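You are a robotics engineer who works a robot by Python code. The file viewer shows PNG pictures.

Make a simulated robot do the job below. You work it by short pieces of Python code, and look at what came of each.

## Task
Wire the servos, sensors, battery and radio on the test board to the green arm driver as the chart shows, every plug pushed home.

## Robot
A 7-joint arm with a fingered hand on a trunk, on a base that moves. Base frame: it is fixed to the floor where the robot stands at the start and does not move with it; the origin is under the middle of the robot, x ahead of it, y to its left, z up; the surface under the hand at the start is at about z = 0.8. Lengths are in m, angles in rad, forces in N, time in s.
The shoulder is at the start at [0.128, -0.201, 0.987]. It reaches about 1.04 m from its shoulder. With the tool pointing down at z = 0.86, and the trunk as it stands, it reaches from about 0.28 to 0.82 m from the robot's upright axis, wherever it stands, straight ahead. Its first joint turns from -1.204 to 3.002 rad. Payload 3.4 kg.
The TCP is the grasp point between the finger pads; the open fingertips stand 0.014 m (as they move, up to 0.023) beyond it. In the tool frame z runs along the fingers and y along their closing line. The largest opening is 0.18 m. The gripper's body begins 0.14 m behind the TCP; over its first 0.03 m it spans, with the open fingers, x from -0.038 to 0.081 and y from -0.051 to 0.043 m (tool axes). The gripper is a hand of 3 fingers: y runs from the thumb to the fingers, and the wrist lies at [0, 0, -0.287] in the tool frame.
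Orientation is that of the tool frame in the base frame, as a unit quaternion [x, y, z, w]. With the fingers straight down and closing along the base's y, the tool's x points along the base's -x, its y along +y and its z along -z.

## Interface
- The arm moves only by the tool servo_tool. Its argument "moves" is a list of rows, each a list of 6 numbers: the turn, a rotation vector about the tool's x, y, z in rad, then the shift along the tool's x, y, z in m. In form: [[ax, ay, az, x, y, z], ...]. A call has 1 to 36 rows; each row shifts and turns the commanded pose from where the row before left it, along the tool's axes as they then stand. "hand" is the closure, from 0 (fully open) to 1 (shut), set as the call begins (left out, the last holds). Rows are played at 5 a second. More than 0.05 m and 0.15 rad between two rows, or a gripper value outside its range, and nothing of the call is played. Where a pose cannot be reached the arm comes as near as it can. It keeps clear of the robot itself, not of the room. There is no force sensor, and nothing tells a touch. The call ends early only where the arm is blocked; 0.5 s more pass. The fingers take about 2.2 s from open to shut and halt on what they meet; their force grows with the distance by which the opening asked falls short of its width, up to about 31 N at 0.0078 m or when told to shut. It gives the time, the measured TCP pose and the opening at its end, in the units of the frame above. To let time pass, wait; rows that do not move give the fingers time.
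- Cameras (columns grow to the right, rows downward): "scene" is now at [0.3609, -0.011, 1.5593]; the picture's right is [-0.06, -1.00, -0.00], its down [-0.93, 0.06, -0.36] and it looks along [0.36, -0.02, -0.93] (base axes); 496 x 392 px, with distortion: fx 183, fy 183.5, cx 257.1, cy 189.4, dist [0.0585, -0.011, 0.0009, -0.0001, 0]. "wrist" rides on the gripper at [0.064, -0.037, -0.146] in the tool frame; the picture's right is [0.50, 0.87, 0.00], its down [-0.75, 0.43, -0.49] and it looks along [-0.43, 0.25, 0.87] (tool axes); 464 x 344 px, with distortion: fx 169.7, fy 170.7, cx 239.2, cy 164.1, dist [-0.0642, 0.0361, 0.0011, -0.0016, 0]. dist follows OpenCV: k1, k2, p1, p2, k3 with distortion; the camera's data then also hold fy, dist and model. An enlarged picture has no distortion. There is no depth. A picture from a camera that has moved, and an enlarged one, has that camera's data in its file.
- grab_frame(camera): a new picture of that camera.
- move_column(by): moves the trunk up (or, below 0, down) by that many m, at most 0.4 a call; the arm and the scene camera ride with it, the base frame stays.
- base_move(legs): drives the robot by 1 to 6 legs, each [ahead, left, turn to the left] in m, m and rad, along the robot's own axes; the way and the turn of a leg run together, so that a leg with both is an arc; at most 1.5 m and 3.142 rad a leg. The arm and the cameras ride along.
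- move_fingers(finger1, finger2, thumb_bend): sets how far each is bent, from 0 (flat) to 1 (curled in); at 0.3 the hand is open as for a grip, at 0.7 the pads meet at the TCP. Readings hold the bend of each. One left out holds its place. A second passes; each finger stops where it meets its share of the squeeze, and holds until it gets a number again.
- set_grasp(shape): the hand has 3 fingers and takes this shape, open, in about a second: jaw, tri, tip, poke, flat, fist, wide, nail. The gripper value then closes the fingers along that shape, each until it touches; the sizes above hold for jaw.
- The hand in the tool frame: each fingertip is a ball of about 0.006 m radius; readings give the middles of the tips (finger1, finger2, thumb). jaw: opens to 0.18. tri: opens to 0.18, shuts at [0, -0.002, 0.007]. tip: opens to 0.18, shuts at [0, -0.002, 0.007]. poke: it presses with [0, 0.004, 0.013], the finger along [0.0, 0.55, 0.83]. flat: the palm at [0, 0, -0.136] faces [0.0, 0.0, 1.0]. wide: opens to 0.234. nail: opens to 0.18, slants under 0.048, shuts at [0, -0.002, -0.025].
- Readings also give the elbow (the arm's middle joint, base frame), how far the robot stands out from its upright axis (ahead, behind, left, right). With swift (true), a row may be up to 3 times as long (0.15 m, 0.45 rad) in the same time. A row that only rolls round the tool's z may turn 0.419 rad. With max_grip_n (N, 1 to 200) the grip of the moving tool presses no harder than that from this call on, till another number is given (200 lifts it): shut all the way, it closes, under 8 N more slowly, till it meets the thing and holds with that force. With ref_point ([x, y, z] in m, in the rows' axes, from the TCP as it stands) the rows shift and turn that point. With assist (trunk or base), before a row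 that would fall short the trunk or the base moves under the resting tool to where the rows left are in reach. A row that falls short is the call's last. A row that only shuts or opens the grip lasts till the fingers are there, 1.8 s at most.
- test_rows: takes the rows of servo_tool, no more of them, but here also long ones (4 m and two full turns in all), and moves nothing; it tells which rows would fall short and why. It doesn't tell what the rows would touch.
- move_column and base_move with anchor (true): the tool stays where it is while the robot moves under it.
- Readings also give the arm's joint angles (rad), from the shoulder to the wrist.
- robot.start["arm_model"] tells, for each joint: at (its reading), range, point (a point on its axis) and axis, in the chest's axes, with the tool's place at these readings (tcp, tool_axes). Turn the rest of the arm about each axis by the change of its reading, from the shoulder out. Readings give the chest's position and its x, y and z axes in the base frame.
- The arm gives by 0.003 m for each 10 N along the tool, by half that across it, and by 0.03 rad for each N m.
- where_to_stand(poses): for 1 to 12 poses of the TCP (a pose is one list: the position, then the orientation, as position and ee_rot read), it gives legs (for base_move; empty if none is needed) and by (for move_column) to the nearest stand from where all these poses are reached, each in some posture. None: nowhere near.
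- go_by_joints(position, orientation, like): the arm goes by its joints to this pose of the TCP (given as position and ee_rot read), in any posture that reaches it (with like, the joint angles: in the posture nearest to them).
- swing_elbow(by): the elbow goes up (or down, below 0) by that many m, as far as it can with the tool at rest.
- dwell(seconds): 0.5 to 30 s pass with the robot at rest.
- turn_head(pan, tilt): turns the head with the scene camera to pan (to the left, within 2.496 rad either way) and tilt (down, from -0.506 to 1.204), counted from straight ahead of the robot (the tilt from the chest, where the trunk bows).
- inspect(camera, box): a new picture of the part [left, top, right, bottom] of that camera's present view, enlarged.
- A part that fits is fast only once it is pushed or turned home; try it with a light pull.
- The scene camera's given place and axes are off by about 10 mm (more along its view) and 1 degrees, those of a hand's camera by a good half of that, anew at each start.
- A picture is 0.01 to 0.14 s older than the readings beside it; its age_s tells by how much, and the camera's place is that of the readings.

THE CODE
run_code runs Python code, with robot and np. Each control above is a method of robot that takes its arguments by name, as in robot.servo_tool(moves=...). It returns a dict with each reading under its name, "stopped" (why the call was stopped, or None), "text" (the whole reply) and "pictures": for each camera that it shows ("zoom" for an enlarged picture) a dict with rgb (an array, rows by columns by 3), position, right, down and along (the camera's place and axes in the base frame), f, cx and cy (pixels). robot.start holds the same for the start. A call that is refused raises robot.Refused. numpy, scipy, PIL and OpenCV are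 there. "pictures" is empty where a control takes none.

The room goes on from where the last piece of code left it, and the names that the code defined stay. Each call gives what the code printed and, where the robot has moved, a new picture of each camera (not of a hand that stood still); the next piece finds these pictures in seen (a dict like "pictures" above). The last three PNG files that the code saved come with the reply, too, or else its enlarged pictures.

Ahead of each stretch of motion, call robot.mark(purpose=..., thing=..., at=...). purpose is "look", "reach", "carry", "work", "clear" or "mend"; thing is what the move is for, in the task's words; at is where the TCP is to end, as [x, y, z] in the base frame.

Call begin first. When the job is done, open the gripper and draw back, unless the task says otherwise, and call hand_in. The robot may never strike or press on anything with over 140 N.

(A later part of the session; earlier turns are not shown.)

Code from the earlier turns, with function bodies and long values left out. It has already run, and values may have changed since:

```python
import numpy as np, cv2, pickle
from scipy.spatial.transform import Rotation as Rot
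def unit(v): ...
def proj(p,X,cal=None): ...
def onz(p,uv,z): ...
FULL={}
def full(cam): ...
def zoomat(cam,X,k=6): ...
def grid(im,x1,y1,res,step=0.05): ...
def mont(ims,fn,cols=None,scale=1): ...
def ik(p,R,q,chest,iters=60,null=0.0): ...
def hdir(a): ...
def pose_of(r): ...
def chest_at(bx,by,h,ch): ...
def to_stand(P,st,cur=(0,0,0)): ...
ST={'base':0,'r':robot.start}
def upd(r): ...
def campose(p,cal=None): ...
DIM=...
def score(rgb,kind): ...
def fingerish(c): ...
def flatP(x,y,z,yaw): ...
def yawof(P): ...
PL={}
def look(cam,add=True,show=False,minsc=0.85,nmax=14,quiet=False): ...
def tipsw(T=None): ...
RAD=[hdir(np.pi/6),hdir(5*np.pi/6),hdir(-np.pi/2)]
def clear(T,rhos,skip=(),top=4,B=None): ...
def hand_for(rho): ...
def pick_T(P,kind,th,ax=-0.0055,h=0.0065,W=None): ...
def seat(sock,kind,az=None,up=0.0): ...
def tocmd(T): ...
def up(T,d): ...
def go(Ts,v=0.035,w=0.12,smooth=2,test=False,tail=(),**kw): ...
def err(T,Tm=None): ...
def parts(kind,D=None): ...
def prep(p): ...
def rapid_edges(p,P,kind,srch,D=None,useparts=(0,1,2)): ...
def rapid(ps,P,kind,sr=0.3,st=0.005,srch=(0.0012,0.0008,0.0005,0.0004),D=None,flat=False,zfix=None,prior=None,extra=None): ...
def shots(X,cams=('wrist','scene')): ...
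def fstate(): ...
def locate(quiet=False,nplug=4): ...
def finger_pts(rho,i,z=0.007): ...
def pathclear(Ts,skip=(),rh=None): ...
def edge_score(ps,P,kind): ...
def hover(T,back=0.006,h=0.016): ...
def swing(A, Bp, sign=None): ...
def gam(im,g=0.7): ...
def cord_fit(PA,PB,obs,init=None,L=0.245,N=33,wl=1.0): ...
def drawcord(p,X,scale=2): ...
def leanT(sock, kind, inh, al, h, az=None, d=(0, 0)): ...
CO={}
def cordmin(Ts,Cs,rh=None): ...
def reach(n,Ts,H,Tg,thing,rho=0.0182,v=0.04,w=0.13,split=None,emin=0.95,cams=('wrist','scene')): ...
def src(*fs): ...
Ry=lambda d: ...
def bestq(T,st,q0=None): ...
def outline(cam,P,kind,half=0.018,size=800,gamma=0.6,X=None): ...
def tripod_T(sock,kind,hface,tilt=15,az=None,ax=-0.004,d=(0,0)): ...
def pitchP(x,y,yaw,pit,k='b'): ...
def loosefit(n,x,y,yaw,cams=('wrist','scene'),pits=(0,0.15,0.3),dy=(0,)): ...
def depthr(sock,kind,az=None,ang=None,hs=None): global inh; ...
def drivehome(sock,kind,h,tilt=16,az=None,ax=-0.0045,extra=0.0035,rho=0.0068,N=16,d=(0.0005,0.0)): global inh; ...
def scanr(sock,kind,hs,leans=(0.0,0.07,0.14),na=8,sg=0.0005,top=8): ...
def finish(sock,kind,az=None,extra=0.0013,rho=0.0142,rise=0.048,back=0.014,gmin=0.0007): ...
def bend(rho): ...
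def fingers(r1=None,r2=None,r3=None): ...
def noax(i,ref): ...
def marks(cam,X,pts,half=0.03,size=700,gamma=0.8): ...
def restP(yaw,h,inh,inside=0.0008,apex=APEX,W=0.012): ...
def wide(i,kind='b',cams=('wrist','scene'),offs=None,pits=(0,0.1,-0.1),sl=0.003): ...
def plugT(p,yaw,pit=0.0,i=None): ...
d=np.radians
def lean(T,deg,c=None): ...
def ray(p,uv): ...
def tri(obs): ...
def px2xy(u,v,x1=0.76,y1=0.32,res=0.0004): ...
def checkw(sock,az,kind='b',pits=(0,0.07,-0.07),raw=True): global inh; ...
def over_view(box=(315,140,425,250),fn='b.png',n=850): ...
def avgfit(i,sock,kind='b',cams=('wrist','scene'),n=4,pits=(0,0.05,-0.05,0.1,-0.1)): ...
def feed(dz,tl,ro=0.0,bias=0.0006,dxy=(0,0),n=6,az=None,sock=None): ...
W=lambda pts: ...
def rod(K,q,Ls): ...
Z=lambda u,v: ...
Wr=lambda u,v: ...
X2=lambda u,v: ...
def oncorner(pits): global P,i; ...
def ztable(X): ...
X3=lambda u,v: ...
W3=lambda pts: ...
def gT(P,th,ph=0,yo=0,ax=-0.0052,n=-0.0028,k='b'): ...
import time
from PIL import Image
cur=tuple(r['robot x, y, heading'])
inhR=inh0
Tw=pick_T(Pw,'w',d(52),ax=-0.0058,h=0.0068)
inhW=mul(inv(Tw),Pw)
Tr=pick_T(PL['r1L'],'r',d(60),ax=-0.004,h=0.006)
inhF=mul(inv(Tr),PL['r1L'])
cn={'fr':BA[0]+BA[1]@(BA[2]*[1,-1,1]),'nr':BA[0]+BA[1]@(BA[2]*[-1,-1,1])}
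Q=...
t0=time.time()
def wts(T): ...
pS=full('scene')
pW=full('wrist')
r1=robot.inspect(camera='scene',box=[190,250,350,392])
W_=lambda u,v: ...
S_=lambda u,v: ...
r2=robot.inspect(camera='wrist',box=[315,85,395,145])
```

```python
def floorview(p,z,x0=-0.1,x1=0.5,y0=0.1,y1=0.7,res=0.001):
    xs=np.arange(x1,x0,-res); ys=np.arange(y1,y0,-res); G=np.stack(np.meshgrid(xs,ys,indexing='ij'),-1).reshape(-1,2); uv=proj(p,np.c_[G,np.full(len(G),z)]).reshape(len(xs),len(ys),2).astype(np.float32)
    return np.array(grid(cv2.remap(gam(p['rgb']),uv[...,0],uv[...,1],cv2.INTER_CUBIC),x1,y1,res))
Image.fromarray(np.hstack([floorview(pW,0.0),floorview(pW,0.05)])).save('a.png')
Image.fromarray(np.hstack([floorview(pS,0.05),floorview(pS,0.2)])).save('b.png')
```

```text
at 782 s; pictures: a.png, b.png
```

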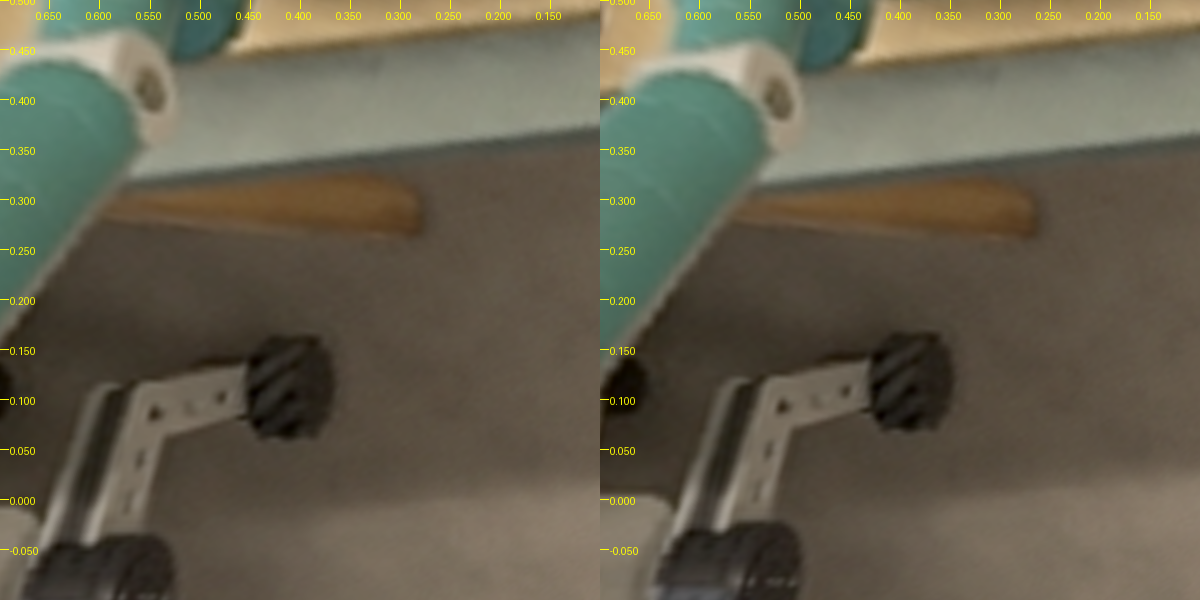

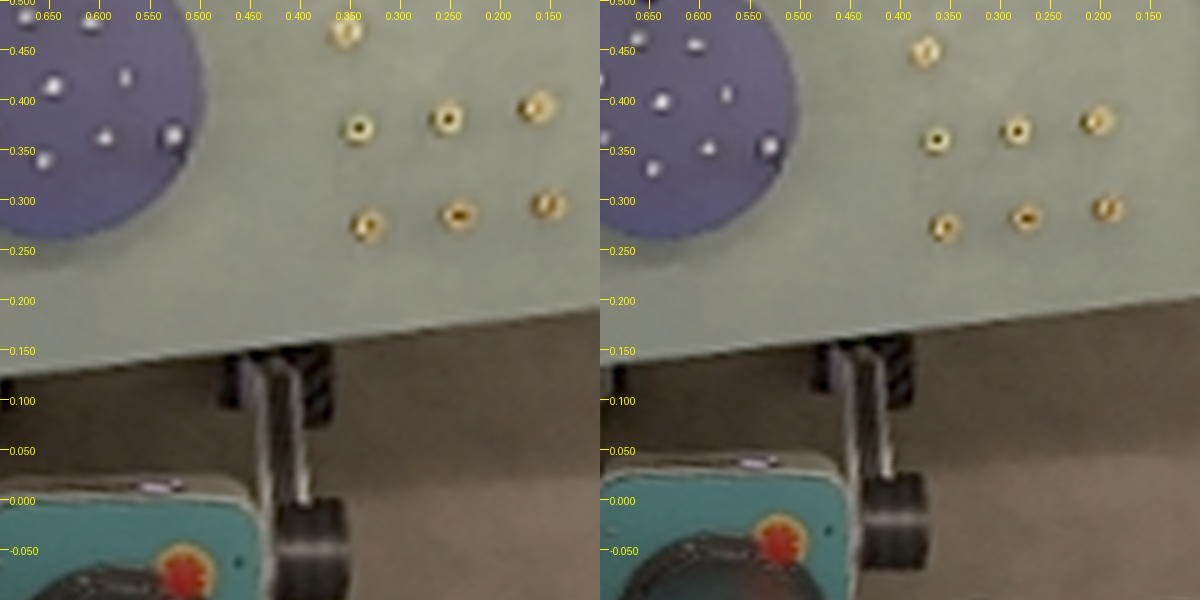

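```python
Q['fr0']=plugT(cn['fr']+[0,0,0.006]+hdir(d(135))*0.005,d(135),0,i=inhF); Q['bat2']=tripod_T('bat','r',0,16,d(65)); Q['rad2']=tripod_T('rad','w',0,28); Q['dR1']=leanT('dR','w',inhW,d(16),0)
for st in [(0.04,0.34,0),(0.06,0.34,0),(0.08,0.34,0),(0.04,0.29,0.2),(0.02,0.27,0.3),(-0.02,0.42,0),(-0.03,0.40,0.15),(-0.07,0.34,0),(-0.10,0.34,0)]:
    print(st,{k:round(float(b[0]),2) for k,T in Q.items() for b in [bestq(T,st)]})
b=bestq(Tr,(0.06,0.34,0)); print(b[1].round(2),b[2]); b=bestq(Tr,(0.04,0.29,0.2)); print(b[1].round(2),b[2])
```

```text
(0.04, 0.34, 0) {'r1L': -2.09, 'fr': 0.31, 'bat': 0.34, 'w1L': 0.27, 'rad': 0.18, 'r1R': 0.46, 'dP': 0.17, 'w1R': 0.6, 'dR': -1.52, 'fr0': 0.39, 'bat2': 0.38, 'rad2': 0.26, 'dR1': -2.43}
(0.06, 0.34, 0) {'r1L': -0.01, 'fr': 0.31, 'bat': 0.3, 'w1L': 0.33, 'rad': 0.15, 'r1R': 0.5, 'dP': 0.13, 'w1R': 0.56, 'dR': -1.89, 'fr0': 0.39, 'bat2': 0.33, 'rad2': 0.22, 'dR1': -2.63}
(0.08, 0.34, 0) {'r1L': 0.0, 'fr': 0.32, 'bat': 0.25, 'w1L': 0.39, 'rad': 0.11, 'r1R': 0.44, 'dP': 0.09, 'w1R': 0.52, 'dR': -2.16, 'fr0': 0.38, 'bat2': 0.28, 'rad2': 0.18, 'dR1': -2.71}
(0.04, 0.29, 0.2) {'r1L': 0.08, 'fr': 0.29, 'bat': 0.23, 'w1L': 0.51, 'rad': 0.07, 'r1R': 0.44, 'dP': 0.06, 'w1R': 0.37, 'dR': -3.25, 'fr0': 0.32, 'bat2': 0.27, 'rad2': 0.15, 'dR1': -3.95}
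(0.02, 0.27, 0.3) {'r1L': 0.06, 'fr': 0.24, 'bat': 0.23, 'w1L': 0.51, 'rad': 0.07, 'r1R': 0.45, 'dP': 0.04, 'w1R': 0.32, 'dR': -3.37, 'fr0': 0.26, 'bat2': 0.28, 'rad2': 0.15, 'dR1': -4.14}
(-0.02, 0.42, 0) {'r1L': -1.67, 'fr': 0.12, 'bat': 0.63, 'w1L': -2.89, 'rad': 0.47, 'r1R': 0.5, 'dP': 0.25, 'w1R': 0.58, 'dR': 0.18, 'fr0': 0.26, 'bat2': 0.46, 'rad2': 0.49, 'dR1': 0.11}
(-0.03, 0.4, 0.15) {'r1L': 0.17, 'fr': 0.1, 'bat': 0.5, 'w1L': 0.06, 'rad': 0.44, 'r1R': 0.63, 'dP': 0.13, 'w1R': 0.6, 'dR': 0.16, 'fr0': 0.2, 'bat2': 0.31, 'rad2': 0.37, 'dR1': 0.04}
(-0.07, 0.34, 0) {'r1L': -8.21, 'fr': 0.18, 'bat': 0.62, 'w1L': -6.95, 'rad': 0.43, 'r1R': 0.25, 'dP': 0.44, 'w1R': 0.45, 'dR': 0.09, 'fr0': 0.26, 'bat2': 0.58, 'rad2': 0.53, 'dR1': 0.01}
(-0.1, 0.34, 0) {'r1L': -10.62, 'fr': 0.12, 'bat': 0.6, 'w1L': -6.69, 'rad': 0.51, 'r1R': 0.2, 'dP': 0.5, 'w1R': 0.37, 'dR': 0.15, 'fr0': 0.22, 'bat2': 0.52, 'rad2': 0.61, 'dR1': 0.07}
[-0.88  2.56  1.14  1.41 -0.76  1.16  2.99] [0.3583 0.1873 1.0889]
[-0.66  2.46  0.79  1.5  -0.56  1.01  2.92] [0.3121 0.148  1.1374]
at 782 s; pictures: none, as the robot has not moved
```

```python
WH=np.array([(0.257,y) for y in np.linspace(-0.2,-0.15,6)]+[(0.245,y) for y in np.linspace(-0.15,-0.09,7)])
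def leggap(st):
    c,s=np.cos(st[2]),np.sin(st[2]); p=WH@np.array([[c,s],[-s,c]])+st[:2]; q=np.abs(p-[0.295,0.30])-0.03; return np.linalg.norm(np.maximum(q,0),axis=1).min()
ks=('r1L','fr','bat2','w1L','rad','dP','dR','dR1')
for h in (0.1,0.17,0.25):
  for y in (0.31,0.34,0.37,0.40):
    x=-0.08
    while x<0.06 and leggap(np.array([x+0.002,y,h]))>0.02: x+=0.002
    print(round(x,3),y,h,{k:round(float(bestq(Q[k],(x,y,h))[0]),2) for k in ks})
```

```text
0.06 0.31 0.1 {'r1L': 0.02, 'fr': 0.32, 'bat2': 0.26, 'w1L': 0.47, 'rad': 0.08, 'dP': 0.07, 'dR': -3.01, 'dR1': -3.67}
-0.01 0.34 0.1 {'r1L': 0.03, 'fr': 0.24, 'bat2': 0.46, 'w1L': 0.26, 'rad': 0.27, 'dP': 0.2, 'dR': -0.16, 'dR1': -1.21}
-0.012 0.37 0.1 {'r1L': 0.08, 'fr': 0.18, 'bat2': 0.41, 'w1L': 0.2, 'rad': 0.34, 'dP': 0.17, 'dR': 0.06, 'dR1': -0.05}
-0.028 0.4 0.1 {'r1L': 0.09, 'fr': 0.12, 'bat2': 0.38, 'w1L': -0.9, 'rad': 0.43, 'dP': 0.17, 'dR': 0.15, 'dR1': 0.05}
-0.012 0.31 0.17 {'r1L': 0.06, 'fr': 0.26, 'bat2': 0.43, 'w1L': 0.33, 'rad': 0.21, 'dP': 0.16, 'dR': -1.34, 'dR1': -2.45}
-0.016 0.34 0.17 {'r1L': 0.1, 'fr': 0.2, 'bat2': 0.38, 'w1L': 0.29, 'rad': 0.28, 'dP': 0.14, 'dR': 0.01, 'dR1': -0.76}
-0.034 0.37 0.17 {'r1L': 0.14, 'fr': 0.14, 'bat2': 0.34, 'w1L': 0.2, 'rad': 0.38, 'dP': 0.14, 'dR': 0.1, 'dR1': -0.02}
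-0.04 0.4 0.17 {'r1L': 0.18, 'fr': 0.08, 'bat2': 0.3, 'w1L': -0.32, 'rad': 0.45, 'dP': 0.13, 'dR': 0.18, 'dR1': 0.06}
-0.02 0.31 0.25 {'r1L': 0.14, 'fr': 0.21, 'bat2': 0.33, 'w1L': 0.38, 'rad': 0.22, 'dP': 0.09, 'dR': -0.88, 'dR1': -1.86}
-0.038 0.34 0.25 {'r1L': 0.16, 'fr': 0.15, 'bat2': 0.3, 'w1L': 0.26, 'rad': 0.32, 'dP': 0.1, 'dR': 0.05, 'dR1': -0.09}
-0.048 0.37 0.25 {'r1L': 0.19, 'fr': 0.09, 'bat2': 0.27, 'w1L': 0.17, 'rad': 0.4, 'dP': 0.09, 'dR': 0.13, 'dR1': -0.01}
-0.054 0.4 0.25 {'r1L': 0.24, 'fr': 0.03, 'bat2': 0.23, 'w1L': -0.68, 'rad': 0.41, 'dP': 0.09, 'dR': 0.16, 'dR1': 0.08}
at 782 s; pictures: none, as the robot has not moved
```

```python
ps=zoomat('scene',np.array([0.38,0.09,0.88]),4.5); pz_=zoomat('wrist',np.array([0.35,0.10,0.89]),2)
def bluepts(p,X0,rad=7):
    im=p['rgb'].astype(float); m=(im[...,2]>1.35*im[...,0]+10)&(im[...,2]>1.25*im[...,1]); return m
Image.fromarray(cv2.resize(gam(ps['rgb']),None,fx=2,fy=2,interpolation=cv2.INTER_CUBIC)).save('a.png'); Image.fromarray(cv2.resize(gam(pz_['rgb']),None,fx=2,fy=2,interpolation=cv2.INTER_CUBIC)).save('b.png')
print({k:round(float(v[:,2].max()),3) for k,v in CO.items()}, ST['tool'][0])
```

```text
{'o2': 0.935, 'o1': 0.915, 'o4': 0.904, 'b1': 0.928, 'b2': 0.891, 'o3': 0.939, 'b3': 0.926, 'b4': 0.895} [0.292  0.055  0.9015]
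at 782 s; pictures: a.png, b.png
```

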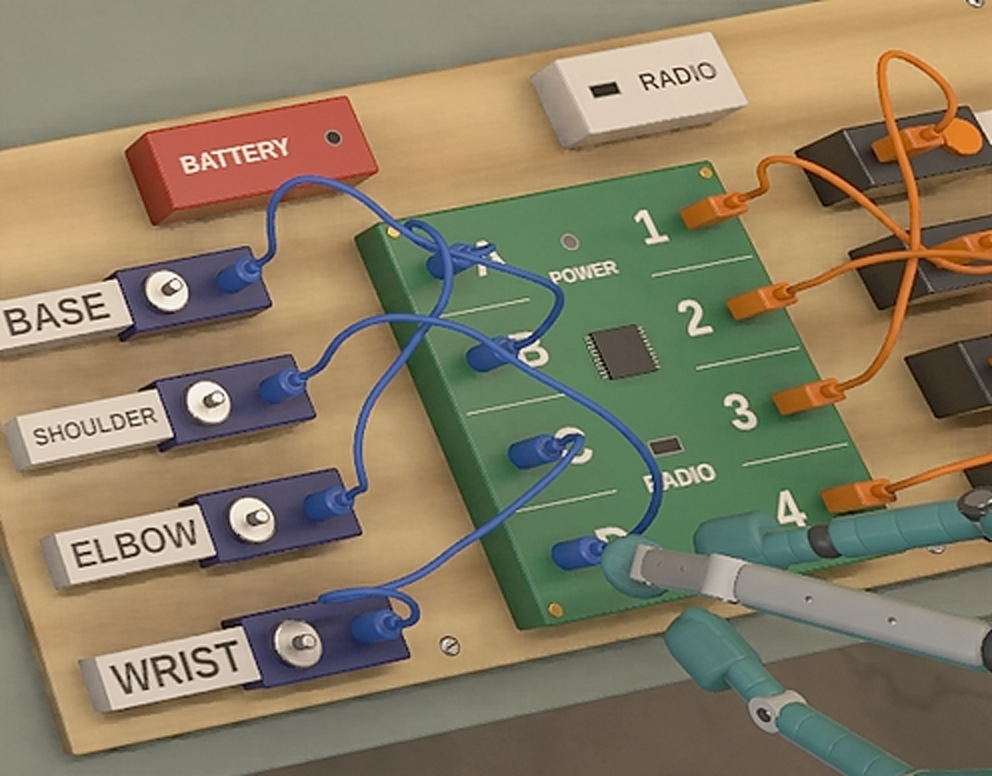

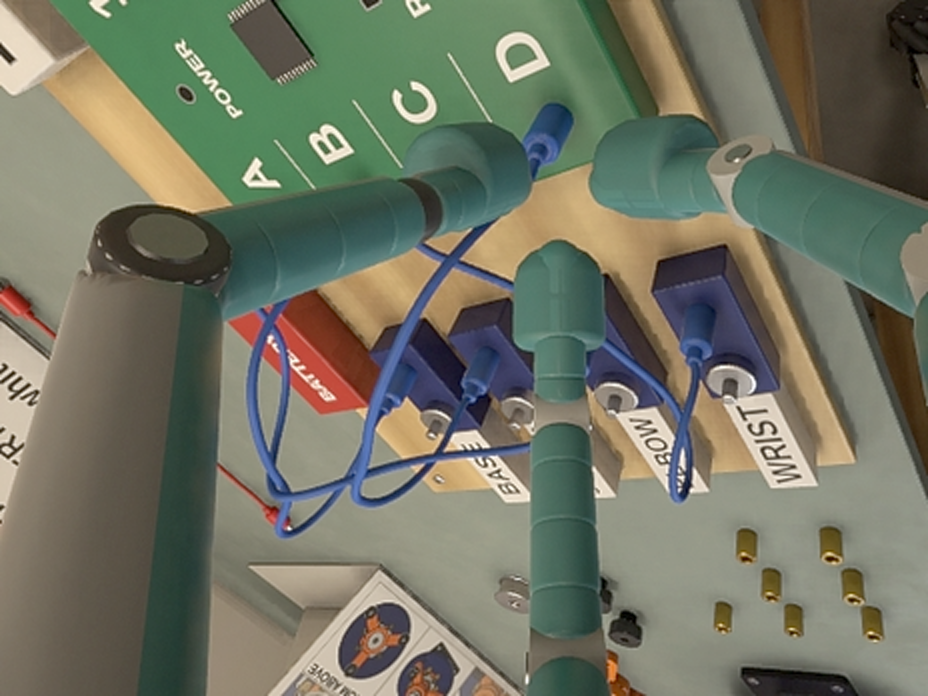

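```python
uvS=np.array([(320,362),(345,330),(400,317),(450,326),(510,360),(570,395),(625,432),(655,470),(655,505),(640,530)])/2-0.25
uvW=np.array([(465,412),(440,458),(410,488),(380,500),(357,490),(365,440),(383,375),(410,315),(445,265),(480,230)])/2-0.25
X=cord_fit(seat('snS','b'),seat('dD','b'),[(ps,uvS),(pz_,uvW)],init=[(0.395,0.145,0.905),(0.375,0.11,0.925),(0.34,0.07,0.91)],wl=0.3); CO['b2']=X
print(X[::4].round(3).tolist(), np.linalg.norm(np.diff(X,axis=0),axis=1).sum())
Image.fromarray(np.hstack([drawcord(ps,X,1.4)[:480],drawcord(pz_,X,1.4)[:480]])).save('a.png')
Cs=list(CO.values()); STA=(-0.02,0.345,0.18)
Tr=pick_T(PL['r1L'],'r',d(60),ax=-0.004,h=0.006); H=hover(Tr,0.004,0.018); A=ST['tool']; f,an,ro=swing(A,H,1); print(np.degrees([an,ro]))
Ts=[(np.array([0.297,0.05,0.945]),Ry(8)@f(0.0,0.0)),(np.array([0.36,0.09,0.985]),Ry(14)@f(0.15,0.12)),(np.array([0.52,0.20,0.985]),Ry(10)@f(0.45,0.4))]
print(cordmin(Ts,Cs,[0.0165]*3), pathclear(Ts,rh=[0.0165]*3)); print(go(Ts,v=0.04,w=0.13,test=True))
for st in (cur,(-0.05,0.46,0.09),STA): b=bestq(Ts[-1],st); print(round(b[0],2),b[1].round(2),b[2])
```

```text
[[0.394, 0.163, 0.858], [0.4, 0.165, 0.887], [0.406, 0.153, 0.912], [0.395, 0.129, 0.924], [0.377, 0.106, 0.922], [0.358, 0.084, 0.921], [0.338, 0.064, 0.911], [0.321, 0.057, 0.888], [0.314, 0.057, 0.86]] 0.2361867178817124
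[35.5169 89.8075]
(19.1, 'th.0', 0) (((21.6, 'cab_dD', 'th.0'), 0), 34)
every row is in reach
0.43 [-0.22  1.89  0.98  1.53 -1.12  1.58  1.75] [0.1297 0.0152 1.1021]
0.41 [-0.13  1.82  1.02  1.82 -1.15  1.59  2.09] [0.1071 0.0065 1.0902]
0.47 [-0.09  1.89  1.04  2.02 -1.12  1.53  2.41] [0.1127 0.0155 1.1157]
at 782 s; pictures: scene, wrist, a.png
```

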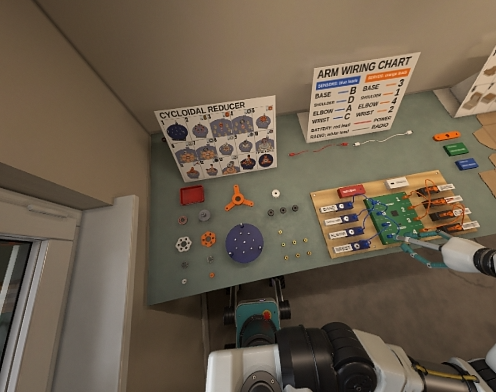

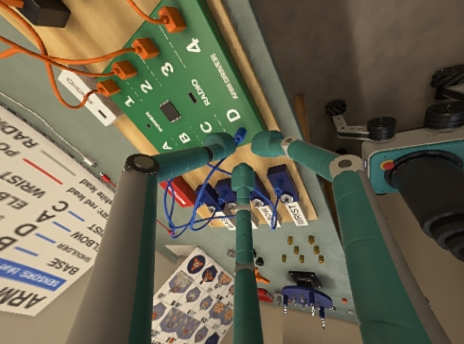

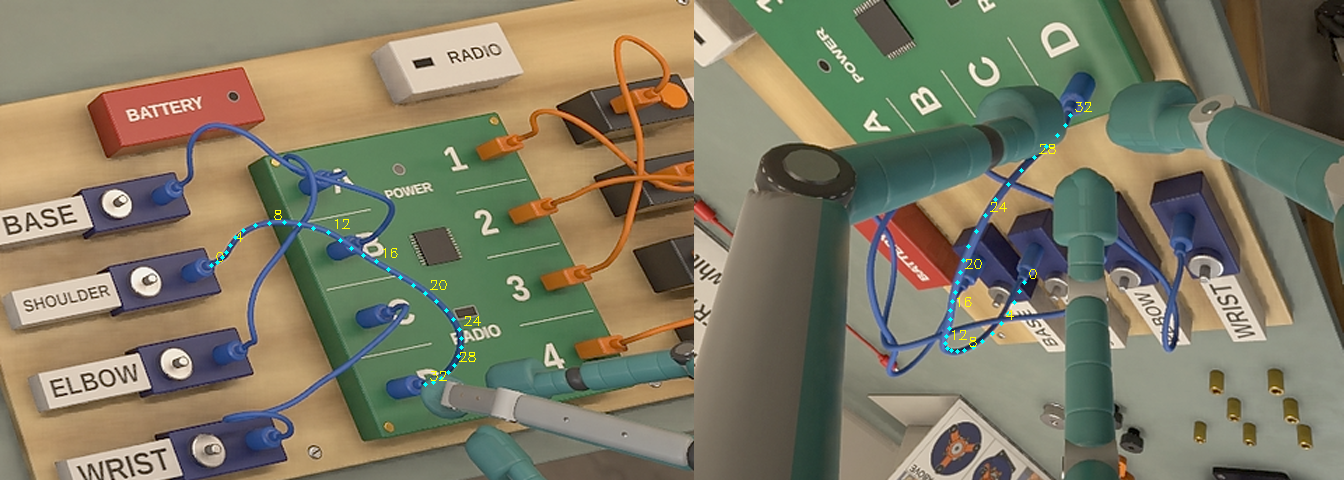

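```python
robot.mark(purpose='reach',thing='plug of the red battery lead',at=[float(x) for x in Tr[0]])
go(Ts,v=0.04,w=0.13,hand=hand_for(0.0165),max_grip_n=7); print(ST['r']['joint angles'],ST['r']['elbow'])
def drive2(st,anchor=True):
    c=ST['r']['robot x, y, heading']; th=st[2]-c[2]; a=c[2]+th/2; D=np.array(st[:2])-c[:2]; v=np.array([[np.cos(a),np.sin(a)],[-np.sin(a),np.cos(a)]])@D/np.sinc(th/2/np.pi)
    r0=pose_of(ST['r']); T0=ST['tool']; r=upd(robot.base_move(legs=[[float(v[0]),float(v[1]),float(th)]],anchor=anchor)); r1=pose_of(r); dR=r1[1]@r0[1].T
    ST['cmd']=(ST['cmd'][0]+r1[0]-r0[0],dR@ST['cmd'][1]); ST['tool']=(T0[0]+r1[0]-r0[0],dR@T0[1])
    print('leg',v.round(3),round(th,3),'base',r['robot x, y, heading'],'t',r['clock'],r['stopped'],'tool moved',((r1[0]-r0[0])*1e3).round(1),r['joint angles'],r['elbow'])
if ST['r']['elbow'][2]>0.95: drive2(STA)
```

```text
rows 10 t 784.9 read-cmd mm [-5.7  3.7 -5.9] mrad [ 0.  2. -2.] gap 0.0202 bend [0.65, 0.65, 0.66] elbow z 1.048
[-0.764, 1.855, 1.716, 1.525, -1.288, 1.765, 1.824] [0.1591, 0.0146, 1.048]
leg [ 0.049 -0.231] 0.176 base [-0.0194, 0.3512, 0.174] t 790.3 None tool moved [-2.8 -6.1  3. ] [-0.641, 1.869, 1.735, 2.018, -1.21, 1.721, 2.503] [0.3181, -0.1586, 1.0666]
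at 790 s; pictures: scene, wrist
```

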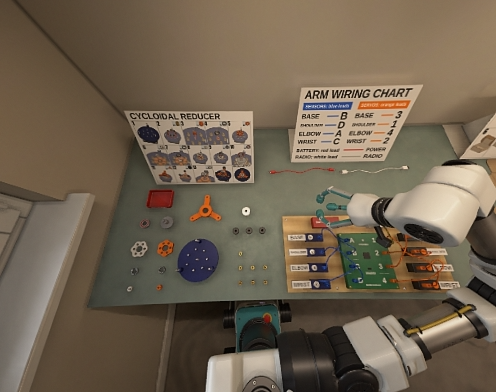

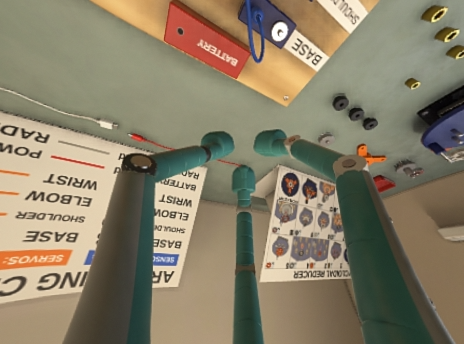

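```python
locate(); locate(); look('scene',add=False); print(ST['base'])
P=loosefit('r1L',PL['r1L'][0][0],PL['r1L'][0][1],yawof(PL['r1L']),cams=('scene',),pits=(0,0.04))
r=ST['r']; cur=tuple(r['robot x, y, heading']); ch=(np.array(r['chest position']),np.array(r['chest axes']).T)
over_view((265,150,385,240),'b.png',900)
```

```text
locate 1 ['batT', 'snlB'] rms 0.22 sd [0.93 0.92 0.44] vis-read mm [ 0.8  2.1 -2.1] mrad [-0.  2. -1.]
locate 1 ['batT', 'snlB'] rms 0.17 sd [0.93 0.92 0.44] vis-read mm [ 0.7  2.1 -2.1] mrad [-0.  2. -1.]
scene 3 feat; pnp rms 0.16 d [ 0.5  0.1  0.6 -0.1  0.3  0.2]
1
r1L [0.7171 0.3593 0.8079] yaw 1.881 pitch 10.4 [145] [99, 96]
at 790 s; pictures: a.png, b.png
```

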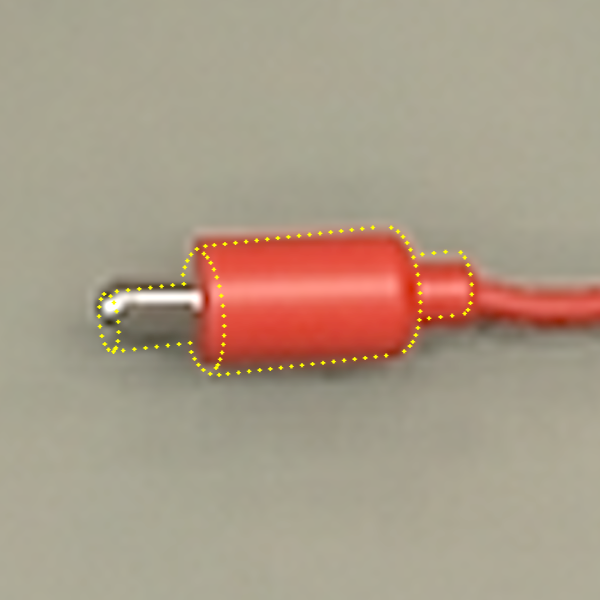

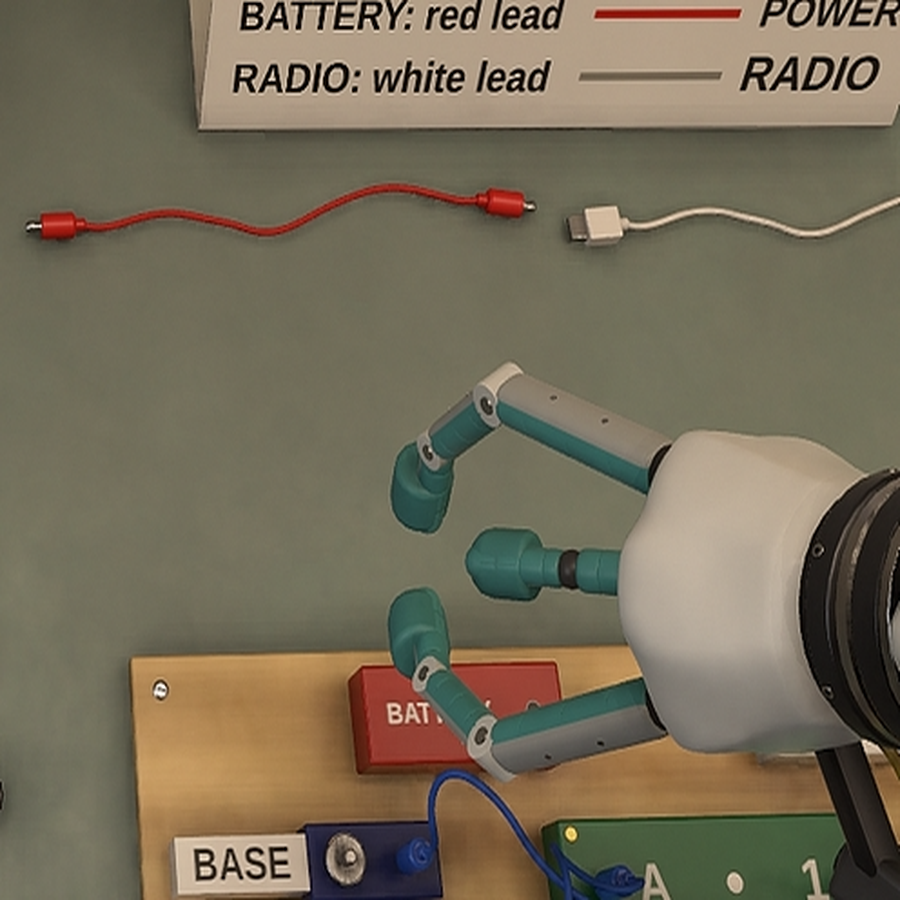

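```python
import dis,io
def brief(fn_):
    out=[];line=None
    for i in dis.get_instructions(fn_):
        ln=i.positions.lineno if hasattr(i,'positions') and i.positions else i.starts_line
        if ln and ln!=line: out.append('\n'); line=ln
        if i.opname in('RESUME','PRECALL','PUSH_NULL','CACHE','NOP','COPY_FREE_VARS','MAKE_CELL','EXTENDED_ARG'): continue
        a=i.argrepr.replace('NULL + ','').replace('NULL|self + ','')
        out.append({'BINARY_SUBSCR':'[]','CALL':'()%d'%(i.arg or 0),'BUILD_TUPLE':'T%d'%(i.arg or 0),'BUILD_SLICE':':','RETURN_VALUE':'ret'}.get(i.opname,('='+a if i.opname.startswith('STORE') else ('.'+a if 'ATTR' in i.opname or 'METHOD' in i.opname else (a[:30] or i.opname.lower())))))
    print(fn_.__name__,' '.join(out))
for g in (score,prep,rapid_edges,edge_score,fingerish,parts): brief(g)
```

```text
score 
 
 cv2 .GaussianBlur + NULL|self rgb .astype + NULL|self np .float32 ()1 (0, 0) 0.7 ()3 =f, f (Ellipsis, 0) [] f (Ellipsis, 1) [] f (Ellipsis, 2) [] =b, g =r, r g + b + 25 + =s 
 kind 'o' bool(==) to L1 np .clip + NULL|self r, g - s / 0.13 - 0.1 / 0 1 ()3 ret 
 kind 'r' bool(==) to L2 np .clip + NULL|self r, g - s / 0.12 - 0.2 / 0 1 ()3 ret 
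 kind 'b' bool(==) to L3 np .clip + NULL|self b, g - s / 0.03 - 0.11 / 0 1 ()3 ret 
 kind 'w' bool(==) to L4 np .clip + NULL|self np .minimum + NULL|self r, b 1.25 * ()2 125 - 30 / 0 1 ()3 ret None
prep 
 
 'blur' p contains_op to L3 
 cv2 .GaussianBlur + NULL|self p 'rgb' [] .astype + NULL|self np .float32 ()1 (0, 0) 0.8 ()3 p 'blur' = cv2 .GaussianBlur + NULL|self p 'rgb' [] .astype + NULL|self np .float32 ()1 (0, 0) 1.2 ()3 =f, f (Ellipsis, 0) [] f (Ellipsis, 1) [] f (Ellipsis, 2) [] =b, g =r 
 g 1.22 r * 3 + > b 0.72 g * > & b 1.12 g * < & g 22 > & .astype + NULL|self np .uint8 ()1 p 'fing' = 
 'tipsw' p contains_op to L3 
 np .zeros_like + NULL|self p 'fing' [] ()1 =m 
 p 'tipsw' [] get_iter to L2 =V cv2 .fillConvexPoly + NULL|self m cv2 .convexHull + NULL|self proj + NULL p, V ()2 .astype + NULL|self np .float32 ()1 ()1 .round + NULL|self ()0 .astype + NULL|self np .int32 ()1 1 ()3 pop_top to L1 end_for pop_top 
 p 'fing' copy copy [] cv2 .dilate + NULL|self m np .ones + NULL|self (15, 15) np .uint8 ()2 ()2 &= swap swap = m, p 'fmodel' = 
 p ret
rapid_edges 
 
 prep + NULL p ()1 pop_top campose + NULL p ()1 unpack_sequence =R, t p 'f' [] P 0 [] t - R None None : 2 T2 [] @ / =ppm, p 'fing' [] .shape unpack_sequence =H, W model_edges + NULL kind, P 1 [] .T t, P 0 [] - @ D ()3 get_iter m swap build_list swap get_iter to L3 =m, m 3 [] useparts contains_op to L2 to L1 m list_append to L1 end_for pop_top =M =m 
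 M to_bool to L9 'occ' p contains_op to L9 
 np .array + NULL|self M get_iter m swap build_list swap get_iter to L5 =m, m 0 [] list_append to L4 end_for pop_top swap =m ()1 P 1 [] .T @ P 0 [] + =Xw, t Xw - =v, v np .linalg .norm + NULL|self v 1 ('axis',) call_kw None None : None T2 [] /= =v, p 'occ' [] 0 [] None [] Xw None None : None T2 [] - =d, d v None None : None T2 [] * .sum + NULL|self 2 ()1 =al 
 np .linalg .norm + NULL|self d al (Ellipsis, None) [] v None None : None T2 [] * - 2 ('axis',) call_kw p 'occ' [] 1 [] None [] 0.001 + < al 0 > & .any + NULL|self 1 ()1 =hid zip + NULL M hid ()2 get_iter m h swap build_list swap get_iter to L8 unpack_sequence =m =h h to_bool to L7 to L6 m list_append to L6 end_for pop_top =M =m =h 
 M to_bool to L10 build_list ret 
 np .array + NULL|self M get_iter m swap build_list swap get_iter to L12 =m, m 0 [] list_append to L11 end_for pop_top swap =m ()1 =X np .array + NULL|self M get_iter m swap build_list swap get_iter to L14 =m, m 1 [] list_append to L13 end_for pop_top swap =m ()1 =Tg proj + NULL p X P 1 [] .T @ P 0 [] + ()2 =uv proj + NULL p X Tg 0.0001 * + P 1 [] .T @ P 0 [] + ()2 uv - =tv np .linalg .norm + NULL|self tv 1 ('axis',) call_kw =tl tv tl None None : None T2 [] 1e-12 + /= =tv np .c_ tv None None : 1 T2 [] tv None None : 0 T2 [] unary_negative T2 [] =nr 
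 max + NULL 2.0 srch, ppm * ()2 =k np .arange + NULL|self k unary_negative 1 - k 1.01 + 0.25 ()3 =ts 0 =acc 
 (-1.2, 0, 1.2) get_iter to L16 =o 
 uv None None : None T2 [] ts None None None : None T3 [] nr None None : None T2 [] * + o tv None None : None T2 [] * + .astype + NULL|self np .float32 ()1 =q acc cv2 .remap + NULL|self p 'blur' [] q (Ellipsis, 0) [] q (Ellipsis, 1) [] cv2 .INTER_CUBIC cv2 .BORDER_REPLICATE ('borderMode',) call_kw 3 / + =acc to L15 
 end_for pop_top 
 np .linalg .norm + NULL|self acc None None : 8 None : T2 [] acc None None : None -8 : T2 [] - 2 ('axis',) call_kw =g ts 4 -4 binary_slice =tt build_list =out 
 'sc' kind + p contains_op to L17 score + NULL p 'rgb' [] kind ()2 p 'sc' kind + = 
 cv2 .dilate + NULL|self p 'fing' [] np .ones + NULL|self (5, 5) np .uint8 ()2 ()2 =fd max + NULL 2.5 0.0005 ppm * ()2 =ed 
 proj + NULL p X np .array + NULL|self M get_iter m swap build_list swap get_iter to L19 =m, m 4 [] list_append to L18 end_for pop_top swap =m ()1 0.0001 * + P 1 [] .T @ P 0 [] + ()2 uv - =NO np .where + NULL|self NO nr * .sum + NULL|self 1 ()1 0 >= 1.0 -1.0 ()3 =sg np .array + NULL|self M get_iter m swap build_list swap get_iter to L21 =m, m 2 [] list_append to L20 end_for pop_top swap =m ()1 1 == =fl np .array + NULL|self M get_iter m swap build_list swap get_iter to L23 =m, m 3 [] list_append to L22 end_for pop_top swap =m ()1 =ip 
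 nr sg tt uv T4 <code object samp at 0x7f5002f make_function .closure =samp 
 samp p 'sc' kind + [] ed unary_negative ()2 samp p 'sc' kind + [] ed ()2 =so =si p 'fing' [] .astype + NULL|self np .float32 ()1 =ff samp ff ed unary_negative ()2 samp ff ed ()2 =fo =fi fi 0.5 < fo 0.5 < & =ok 
 kind 'w' bool(!=) to L24 
 ip 1 != None None : None T2 [] =body ok np .where + NULL|self body np .where + NULL|self fl None None : None T2 [] si 0.4 > so 0.5 < ip 2 == None None : None T2 [] | & si 0.3 > so 0.3 > & ()3 si 0.5 < ()3 &= =ok 
 kind 'o' bool(==) to L24 ok body samp p 'blur' [] .max + NULL|self 2 ()1 ed unary_negative ()2 85 < | &= =ok 
 enumerate + NULL M ()1 get_iter to L36 unpack_sequence =i =m 
 tl i [] 3e-05 ppm * bool(<) to L29 k 2 + uv i 0 T2 [] swap copy bool(<) to L26 W k - 3 - bool(<) to L29 to L27 pop_top to L29 k 2 + uv i 1 T2 [] swap copy bool(<) to L28 H k - 3 - bool(<) to L30 to L29 pop_top to L25 
 g i [] 1 0.35 tt k / 2 ** * - * ok i [] * =gi gi .argmax + NULL|self ()0 =j 
 j 0 bool(==) to L33 j len + NULL tt ()1 1 - bool(==) to L33 gi j [] m 2 [] to_bool to L31 7 to L32 5 bool(<) to L33 ok i j 1 - T2 [] to_bool to L33 ok i j 1 + T2 [] to_bool to L34 to L25 
 np .clip + NULL|self uv i [] .round + NULL|self ()0 .astype + NULL|self int ()1 0 W 1 - H 1 - build_list ()3 =c 
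 fd c 1 [] c 0 [] T2 [] to_bool to L35 to L25 
 out .append + NULL|self m 0 [] m 2 [] m 3 [] uv i [] nr i [] tt j [] * + nr i [] ppm T6 ()1 pop_top to L25 
 end_for pop_top 
 out ret swap pop_top 
 swap =m reraise swap pop_top 
 swap =m reraise swap pop_top 
 swap =h =m reraise swap pop_top 
 swap =m reraise swap pop_top swap =m reraise swap pop_top 
 swap =m reraise swap pop_top swap =m reraise swap pop_top swap =m reraise
edge_score 
 
 0 =s 
 ps get_iter to L6 =p 
 rapid_edges + NULL p, P kind 0.0004 None ST .get + NULL|self 'parts' (0, 1, 2) ()2 ()6 get_iter to L5 unpack_sequence =m, fl =ip, e =nr, ppm 
 proj + NULL p, P 1 [] m @ P 0 [] + ()2 e - nr @ =d, s fl to_bool to L3 1 to L4 0.6 np .exp + NULL|self -0.5 d np .hypot + NULL|self 0.6 0.0001 ppm * ()2 / 2 ** * ()1 * += =s to L2 
 end_for pop_top to L1 
 end_for pop_top 
 s ret
fingerish 
 
 c (Ellipsis, 0) [] c (Ellipsis, 1) [] c (Ellipsis, 2) [] =b, g =r, g 1.25 r * > b 0.72 g * > & b 1.15 g * < & ret
parts 
 
 D copy to_bool to L1 pop_top DIM kind [] =D, D 'L' [] 2 / =L, kind 'br' contains_op =rnd 
 rnd to_bool to L2 'cyl' to L3 'box' L unary_negative L, D 'W' [] 2 / D .get + NULL|self 'T' D 'W' [] ()2 2 / D .get + NULL|self 'ch' 0.0008 ()2 T6 rnd to_bool to L4 'cyl' to L5 'box' L 0.001 - L, D 'tl' [] + D 'tw' [] 2 / D .get + NULL|self 'tt' D 'tw' [] ()2 2 / 0.0002 T6 'cyl' L unary_negative REL 'l' [] - L unary_negative 0.001 + REL 'r' [] REL 'r' [] 0.0002 T6 build_list ret
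at 790 s; pictures: none, as the robot has not moved
```

```python
PL['r1L']=flatP(0.7172,0.3595,0.8062,1.73)
Tr=pick_T(PL['r1L'],'r',d(60),ax=-0.004,h=0.006); H=hover(Tr,0.004,0.018); A=ST['tool']; f,an,ro=swing(A,H,1); print(np.degrees([an,ro]))
Ts=[(np.array([0.62,0.275,0.94]),f(0.5)),(H[0]+[-0.012,-0.012,0.04],f(0.95)),H]
print(cordmin(Ts,Cs,[0.0165]*3), pathclear(Ts,rh=[0.0165]*3), clear(Tr,[0.0165]*3)); print(go(Ts+[Tr],v=0.04,w=0.13,test=True))
q=np.array(ST['r']['joint angles'])
for T in Ts+[Tr]:
    Tl=to_stand(T,cur,cur); q,e_,pts=ik(Tl[0],Tl[1],q,ch,iters=40,null=0.05); print(q.round(2),round(e_,4),pts[3].round(2))
```

```text
[25.5187 61.3221]
(71.0, 'f1.47', 0) (((8.1, 'r1L', 'f2.0'), 32), 33) [(-0.4, 'table', 'f2.0'), (2.4, 'r1L', 'f1.0'), (17.5, 'chart', 'f2.30'), (150.9, 'board', 'th.30')]
every row is in reach
[-0.7   2.09  1.44  1.68 -1.11  1.48  2.81] 0.0 [ 0.39 -0.11  1.09]
[-0.79  2.35  1.19  1.31 -0.83  1.33  2.98] 0.0 [ 0.45 -0.03  1.09]
[-0.79  2.4   1.04  1.28 -0.71  1.23  2.94] 0.0 [ 0.46 -0.01  1.09]
[-0.75  2.42  0.92  1.31 -0.63  1.15  2.89] 0.0 [ 0.46 -0.01  1.1 ]
at 790 s; pictures: scene, wrist
```

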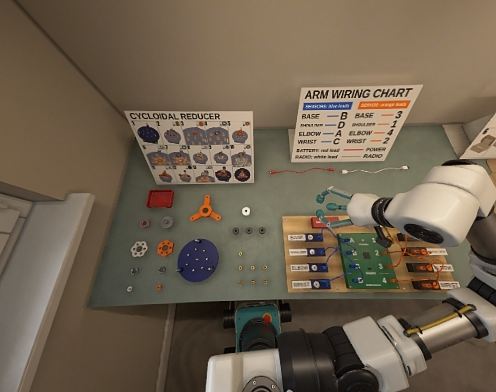

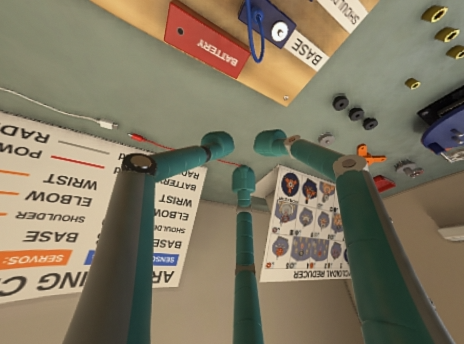

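```python
reach('r1L',Ts,H,Tr,'plug of the red battery lead',rho=0.0165); print(ST['r']['joint angles'],ST['r']['elbow'])
mont([outline(c,PL['r1L'],'r',0.024,650) for c in ('wrist','scene')],'a.png')
```

```text
rows 12 t 793.2 read-cmd mm [-6.9  4.4 -5.7] mrad [-1.  5.  1.] gap 0.0202 bend [0.65, 0.65, 0.66] elbow z 1.0884
locate 0 [] rms 0 sd [0. 0. 0.] vis-read mm [-0.5 -0.5 -1.6] mrad [-0. -0.  1.]
tool-aim mm [-2.38 -1.91  0.69] mrad [-4.  1.  3.]
t 793.2 bend [0.65, 0.65, 0.66] rho [18.3, 17.5, 17.0] lat [0.9, -0.7, 0.3] z [8.  6.8 8. ]
r1L moved [-0.1 -1.3 -3.4] yaw 1.667 pitch -5.4 roll 0.0 [139, 80] 134
tips in plug mm [[10.5, 2.4, 34.8], [-10.8, -13.6, 20.6], [-12.2, 16.7, 19.4]]
[-0.791, 2.388, 1.08, 1.295, -0.75, 1.248, 2.971] [0.4584, -0.0154, 1.0884]
at 793 s; pictures: scene, wrist, a.png
```

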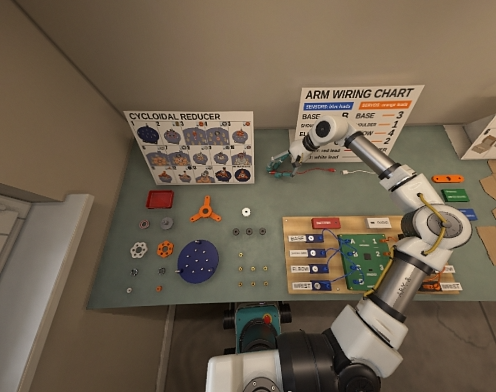

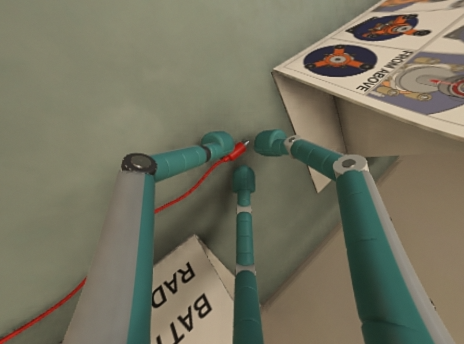

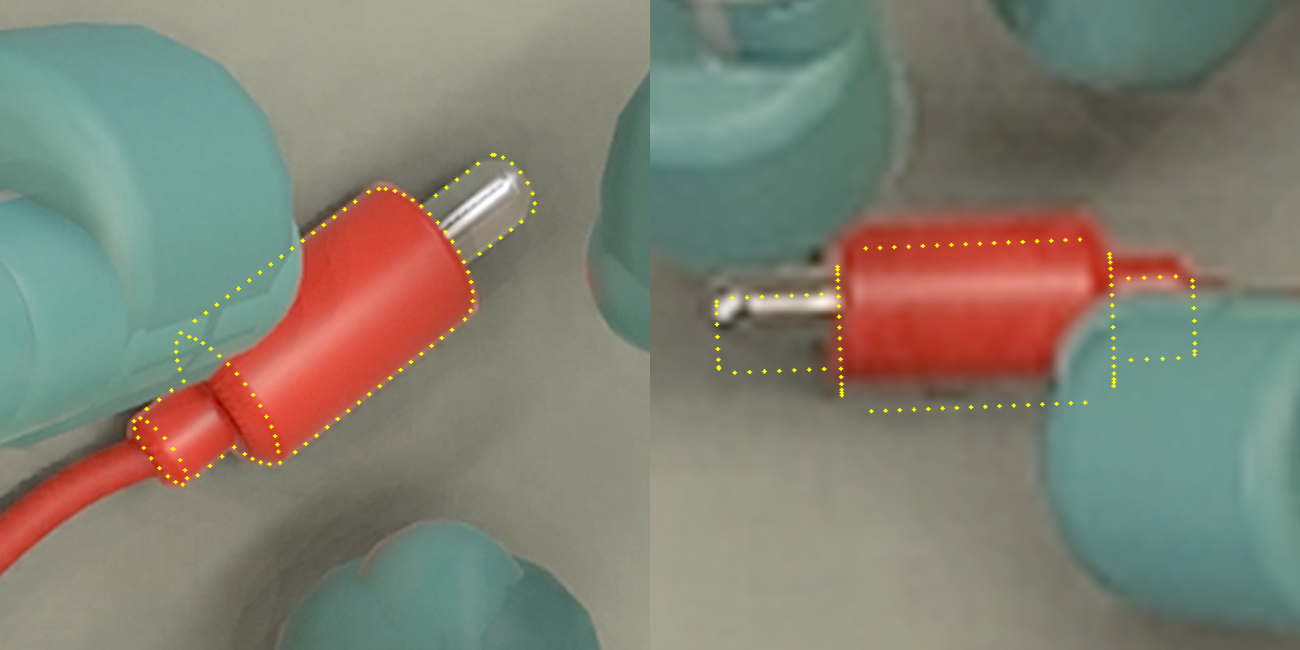

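```python
DIM['r']['ch']=0.0007; ST['parts']=(0,1,2)
def flatfit(cam,S,k,z=None,starts=((0,0,0),(0.0015,0,0),(-0.0015,0,0),(0,0.002,0),(0,-0.002,0),(0,0,0.06),(0,0,-0.06))):
    ps=shots(S[0],(cam,) if isinstance(cam,str) else cam); out=[]
    for p in ps: p.pop('occ',None)
    ex=lambda Q:np.r_[np.full(16,Q[1][2,0]/0.002/4),np.full(16,Q[1][2,1]/0.002/4),np.full(16,0 if z is None else (Q[0][2]-z)/0.00005/4)]
    for a,b,c in starts:
        S1=flatP(S[0][0]+a,S[0][1]+b,S[0][2] if z is None else z,yawof(S)+c); Pc,info,E=rapid(ps,S1,k,sr=0.2,st=0.01,srch=(0.002,0.0012,0.0008,0.0005,0.0004),extra=ex); out.append((edge_score(ps,Pc,k),Pc,info))
    out.sort(key=lambda a:-a[0]); Pc=out[0][1]; print(cam,z,Pc[0].round(4),round(yawof(Pc),3),[round(o[0]) for o in out],out[0][2]['n']); return flatP(*Pc[0],yawof(Pc))
S=flatP(0.7172,0.3595,0.806,1.70)
Psn=flatfit('scene',S,'r',0.806); Pw1=flatfit('wrist',S,'r',0.806); Pw2=flatfit('wrist',PL['r1L'],'r'); print(unit(Pw2[0]-campose(FULL['wrist'])[1]))
def fingerview(cam,X,half=0.035,size=800,dT=np.zeros(3)):
    p=zoomat(cam,X,6); R,t=campose(p); ppm=p['f']/((X-t)@R[:,2]); c=proj(p,X); k=size/(2*half*ppm); M=np.array([[k,0,size/2-k*c[0]],[0,k,size/2-k*c[1]]])
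    im=cv2.warpAffine(gam(p['rgb']),M,(size,size),flags=cv2.INTER_CUBIC); T=ST['tool']; tp=np.array(ST['r']['fingertips'])
    for i in range(3):
        pts,rr=finger_pts(tp[i]@RAD[i],i,z=tp[i][2]); m=np.zeros((size,size),np.uint8)
        for x,r_ in zip(pts@T[1].T+T[0]+dT,rr): cv2.circle(m,tuple((proj(p,x)*k+M[:,2]).round().astype(int)),int(r_*p['f']/((x-t)@R[:,2])*k),255,-1)
        cv2.drawContours(im,cv2.findContours(m,cv2.RETR_EXTERNAL,cv2.CHAIN_APPROX_NONE)[0],-1,(255,255,0),1)
    return im
mont([fingerview('scene',ST['tool'][0],0.04,700),outline('wrist',Pw2,'r',0.022,700)],'a.png')
```

```text
scene 0.806 [0.7177 0.3591 0.806 ] 1.732 [58, 56, 54, 54, 54, 54, 53] [81]
wrist 0.806 [0.716  0.3568 0.806 ] 1.702 [87, 87, 87, 87, 87, 36, 24] [101]
wrist None [0.717  0.358  0.8031] 1.704 [90, 89, 89, 89, 89, 89, 89] [109]
[ 0.3175  0.3047 -0.898 ]
at 793 s; pictures: a.png
```

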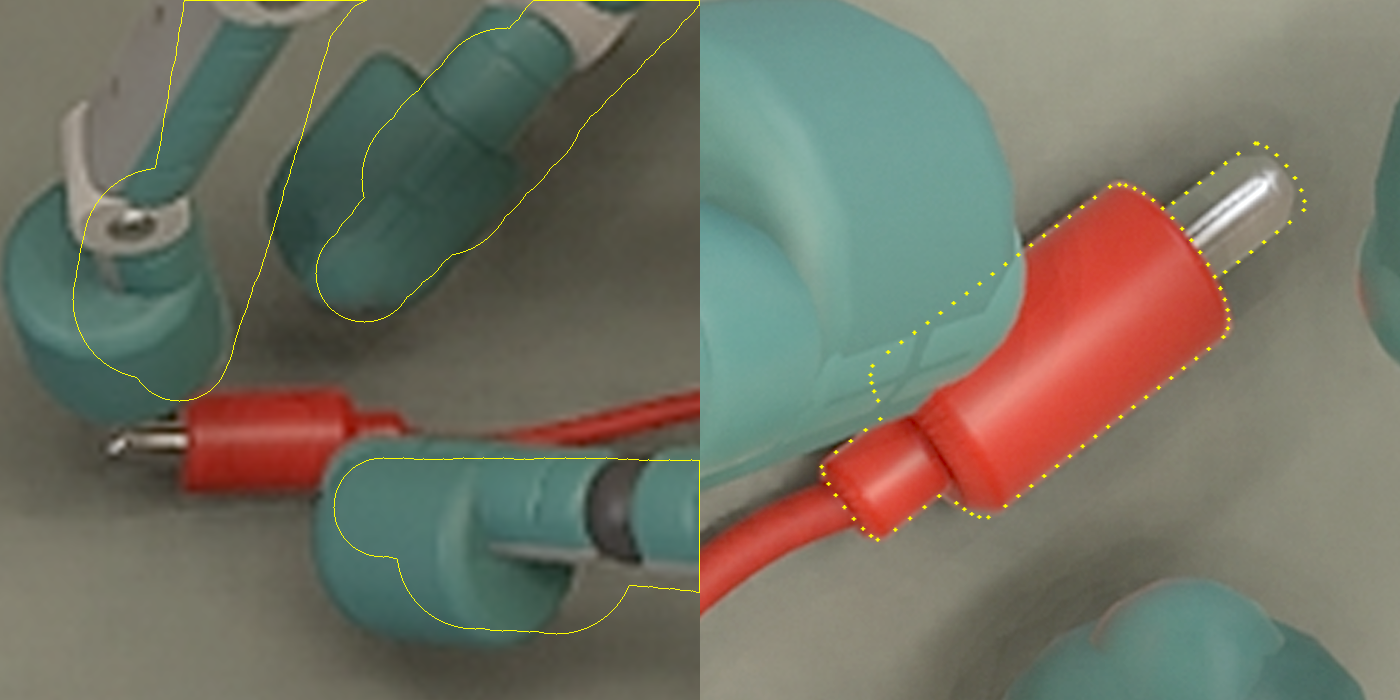

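```python
Tg=up(pick_T(flatP(Pw2[0][0],Pw2[0][1],0.806,yawof(Pw2)),'r',d(60),ax=-0.0045,h=0.006),-0.0029+0.0015)
t_=go([hover(Tg,0.0005,0.005),Tg],v=0.006,w=0.06,smooth=1,test=True); print(t_)
if t_.startswith('every'):
    go([hover(Tg,0.0005,0.005),Tg],v=0.006,w=0.06,smooth=1); locate(); look('scene',add=False,quiet=True); err(Tg); fstate()
    Pw2=flatfit('wrist',Pw2,'r'); PL['r1L']=Pw2; print(((tipsw()-Pw2[0])@Pw2[1]*1e3).round(1), ST['r']['joint angles'])
    mont([fingerview('scene',ST['tool'][0],0.04,700),outline('wrist',Pw2,'r',0.022,700)],'a.png')
```

```text
every row is in reach
rows 6 t 794.7 read-cmd mm [-4.4  4.1 -3.5] mrad [ 1.  3. -3.] gap 0.0206 bend [0.65, 0.65, 0.65] elbow z 1.091
locate 0 ['r1L'] rms 0.02 sd [1.09 1.02 2.24] vis-read mm [-2.6 -1.1 -0.6] mrad [ 1.  1. -2.]
tool-aim mm [ 0.38 -0.88  3.26] mrad [ 3. -2. -6.]
t 794.7 bend [0.65, 0.65, 0.65] rho [18.3, 17.5, 16.0] lat [0.9, -0.7, 0.2] z [8.  6.8 6.7]
wrist None [0.7166 0.3575 0.8044] 1.701 [101, 100, 100, 100, 100, 100, 100] [119]
[[ 17.1  -1.7  15.1]
 [ -6.4 -16.2   2.9]
 [ -6.1  13.2   3.1]] [-0.777, 2.393, 1.002, 1.321, -0.712, 1.168, 2.971]
at 795 s; pictures: scene, wrist, a.png
```

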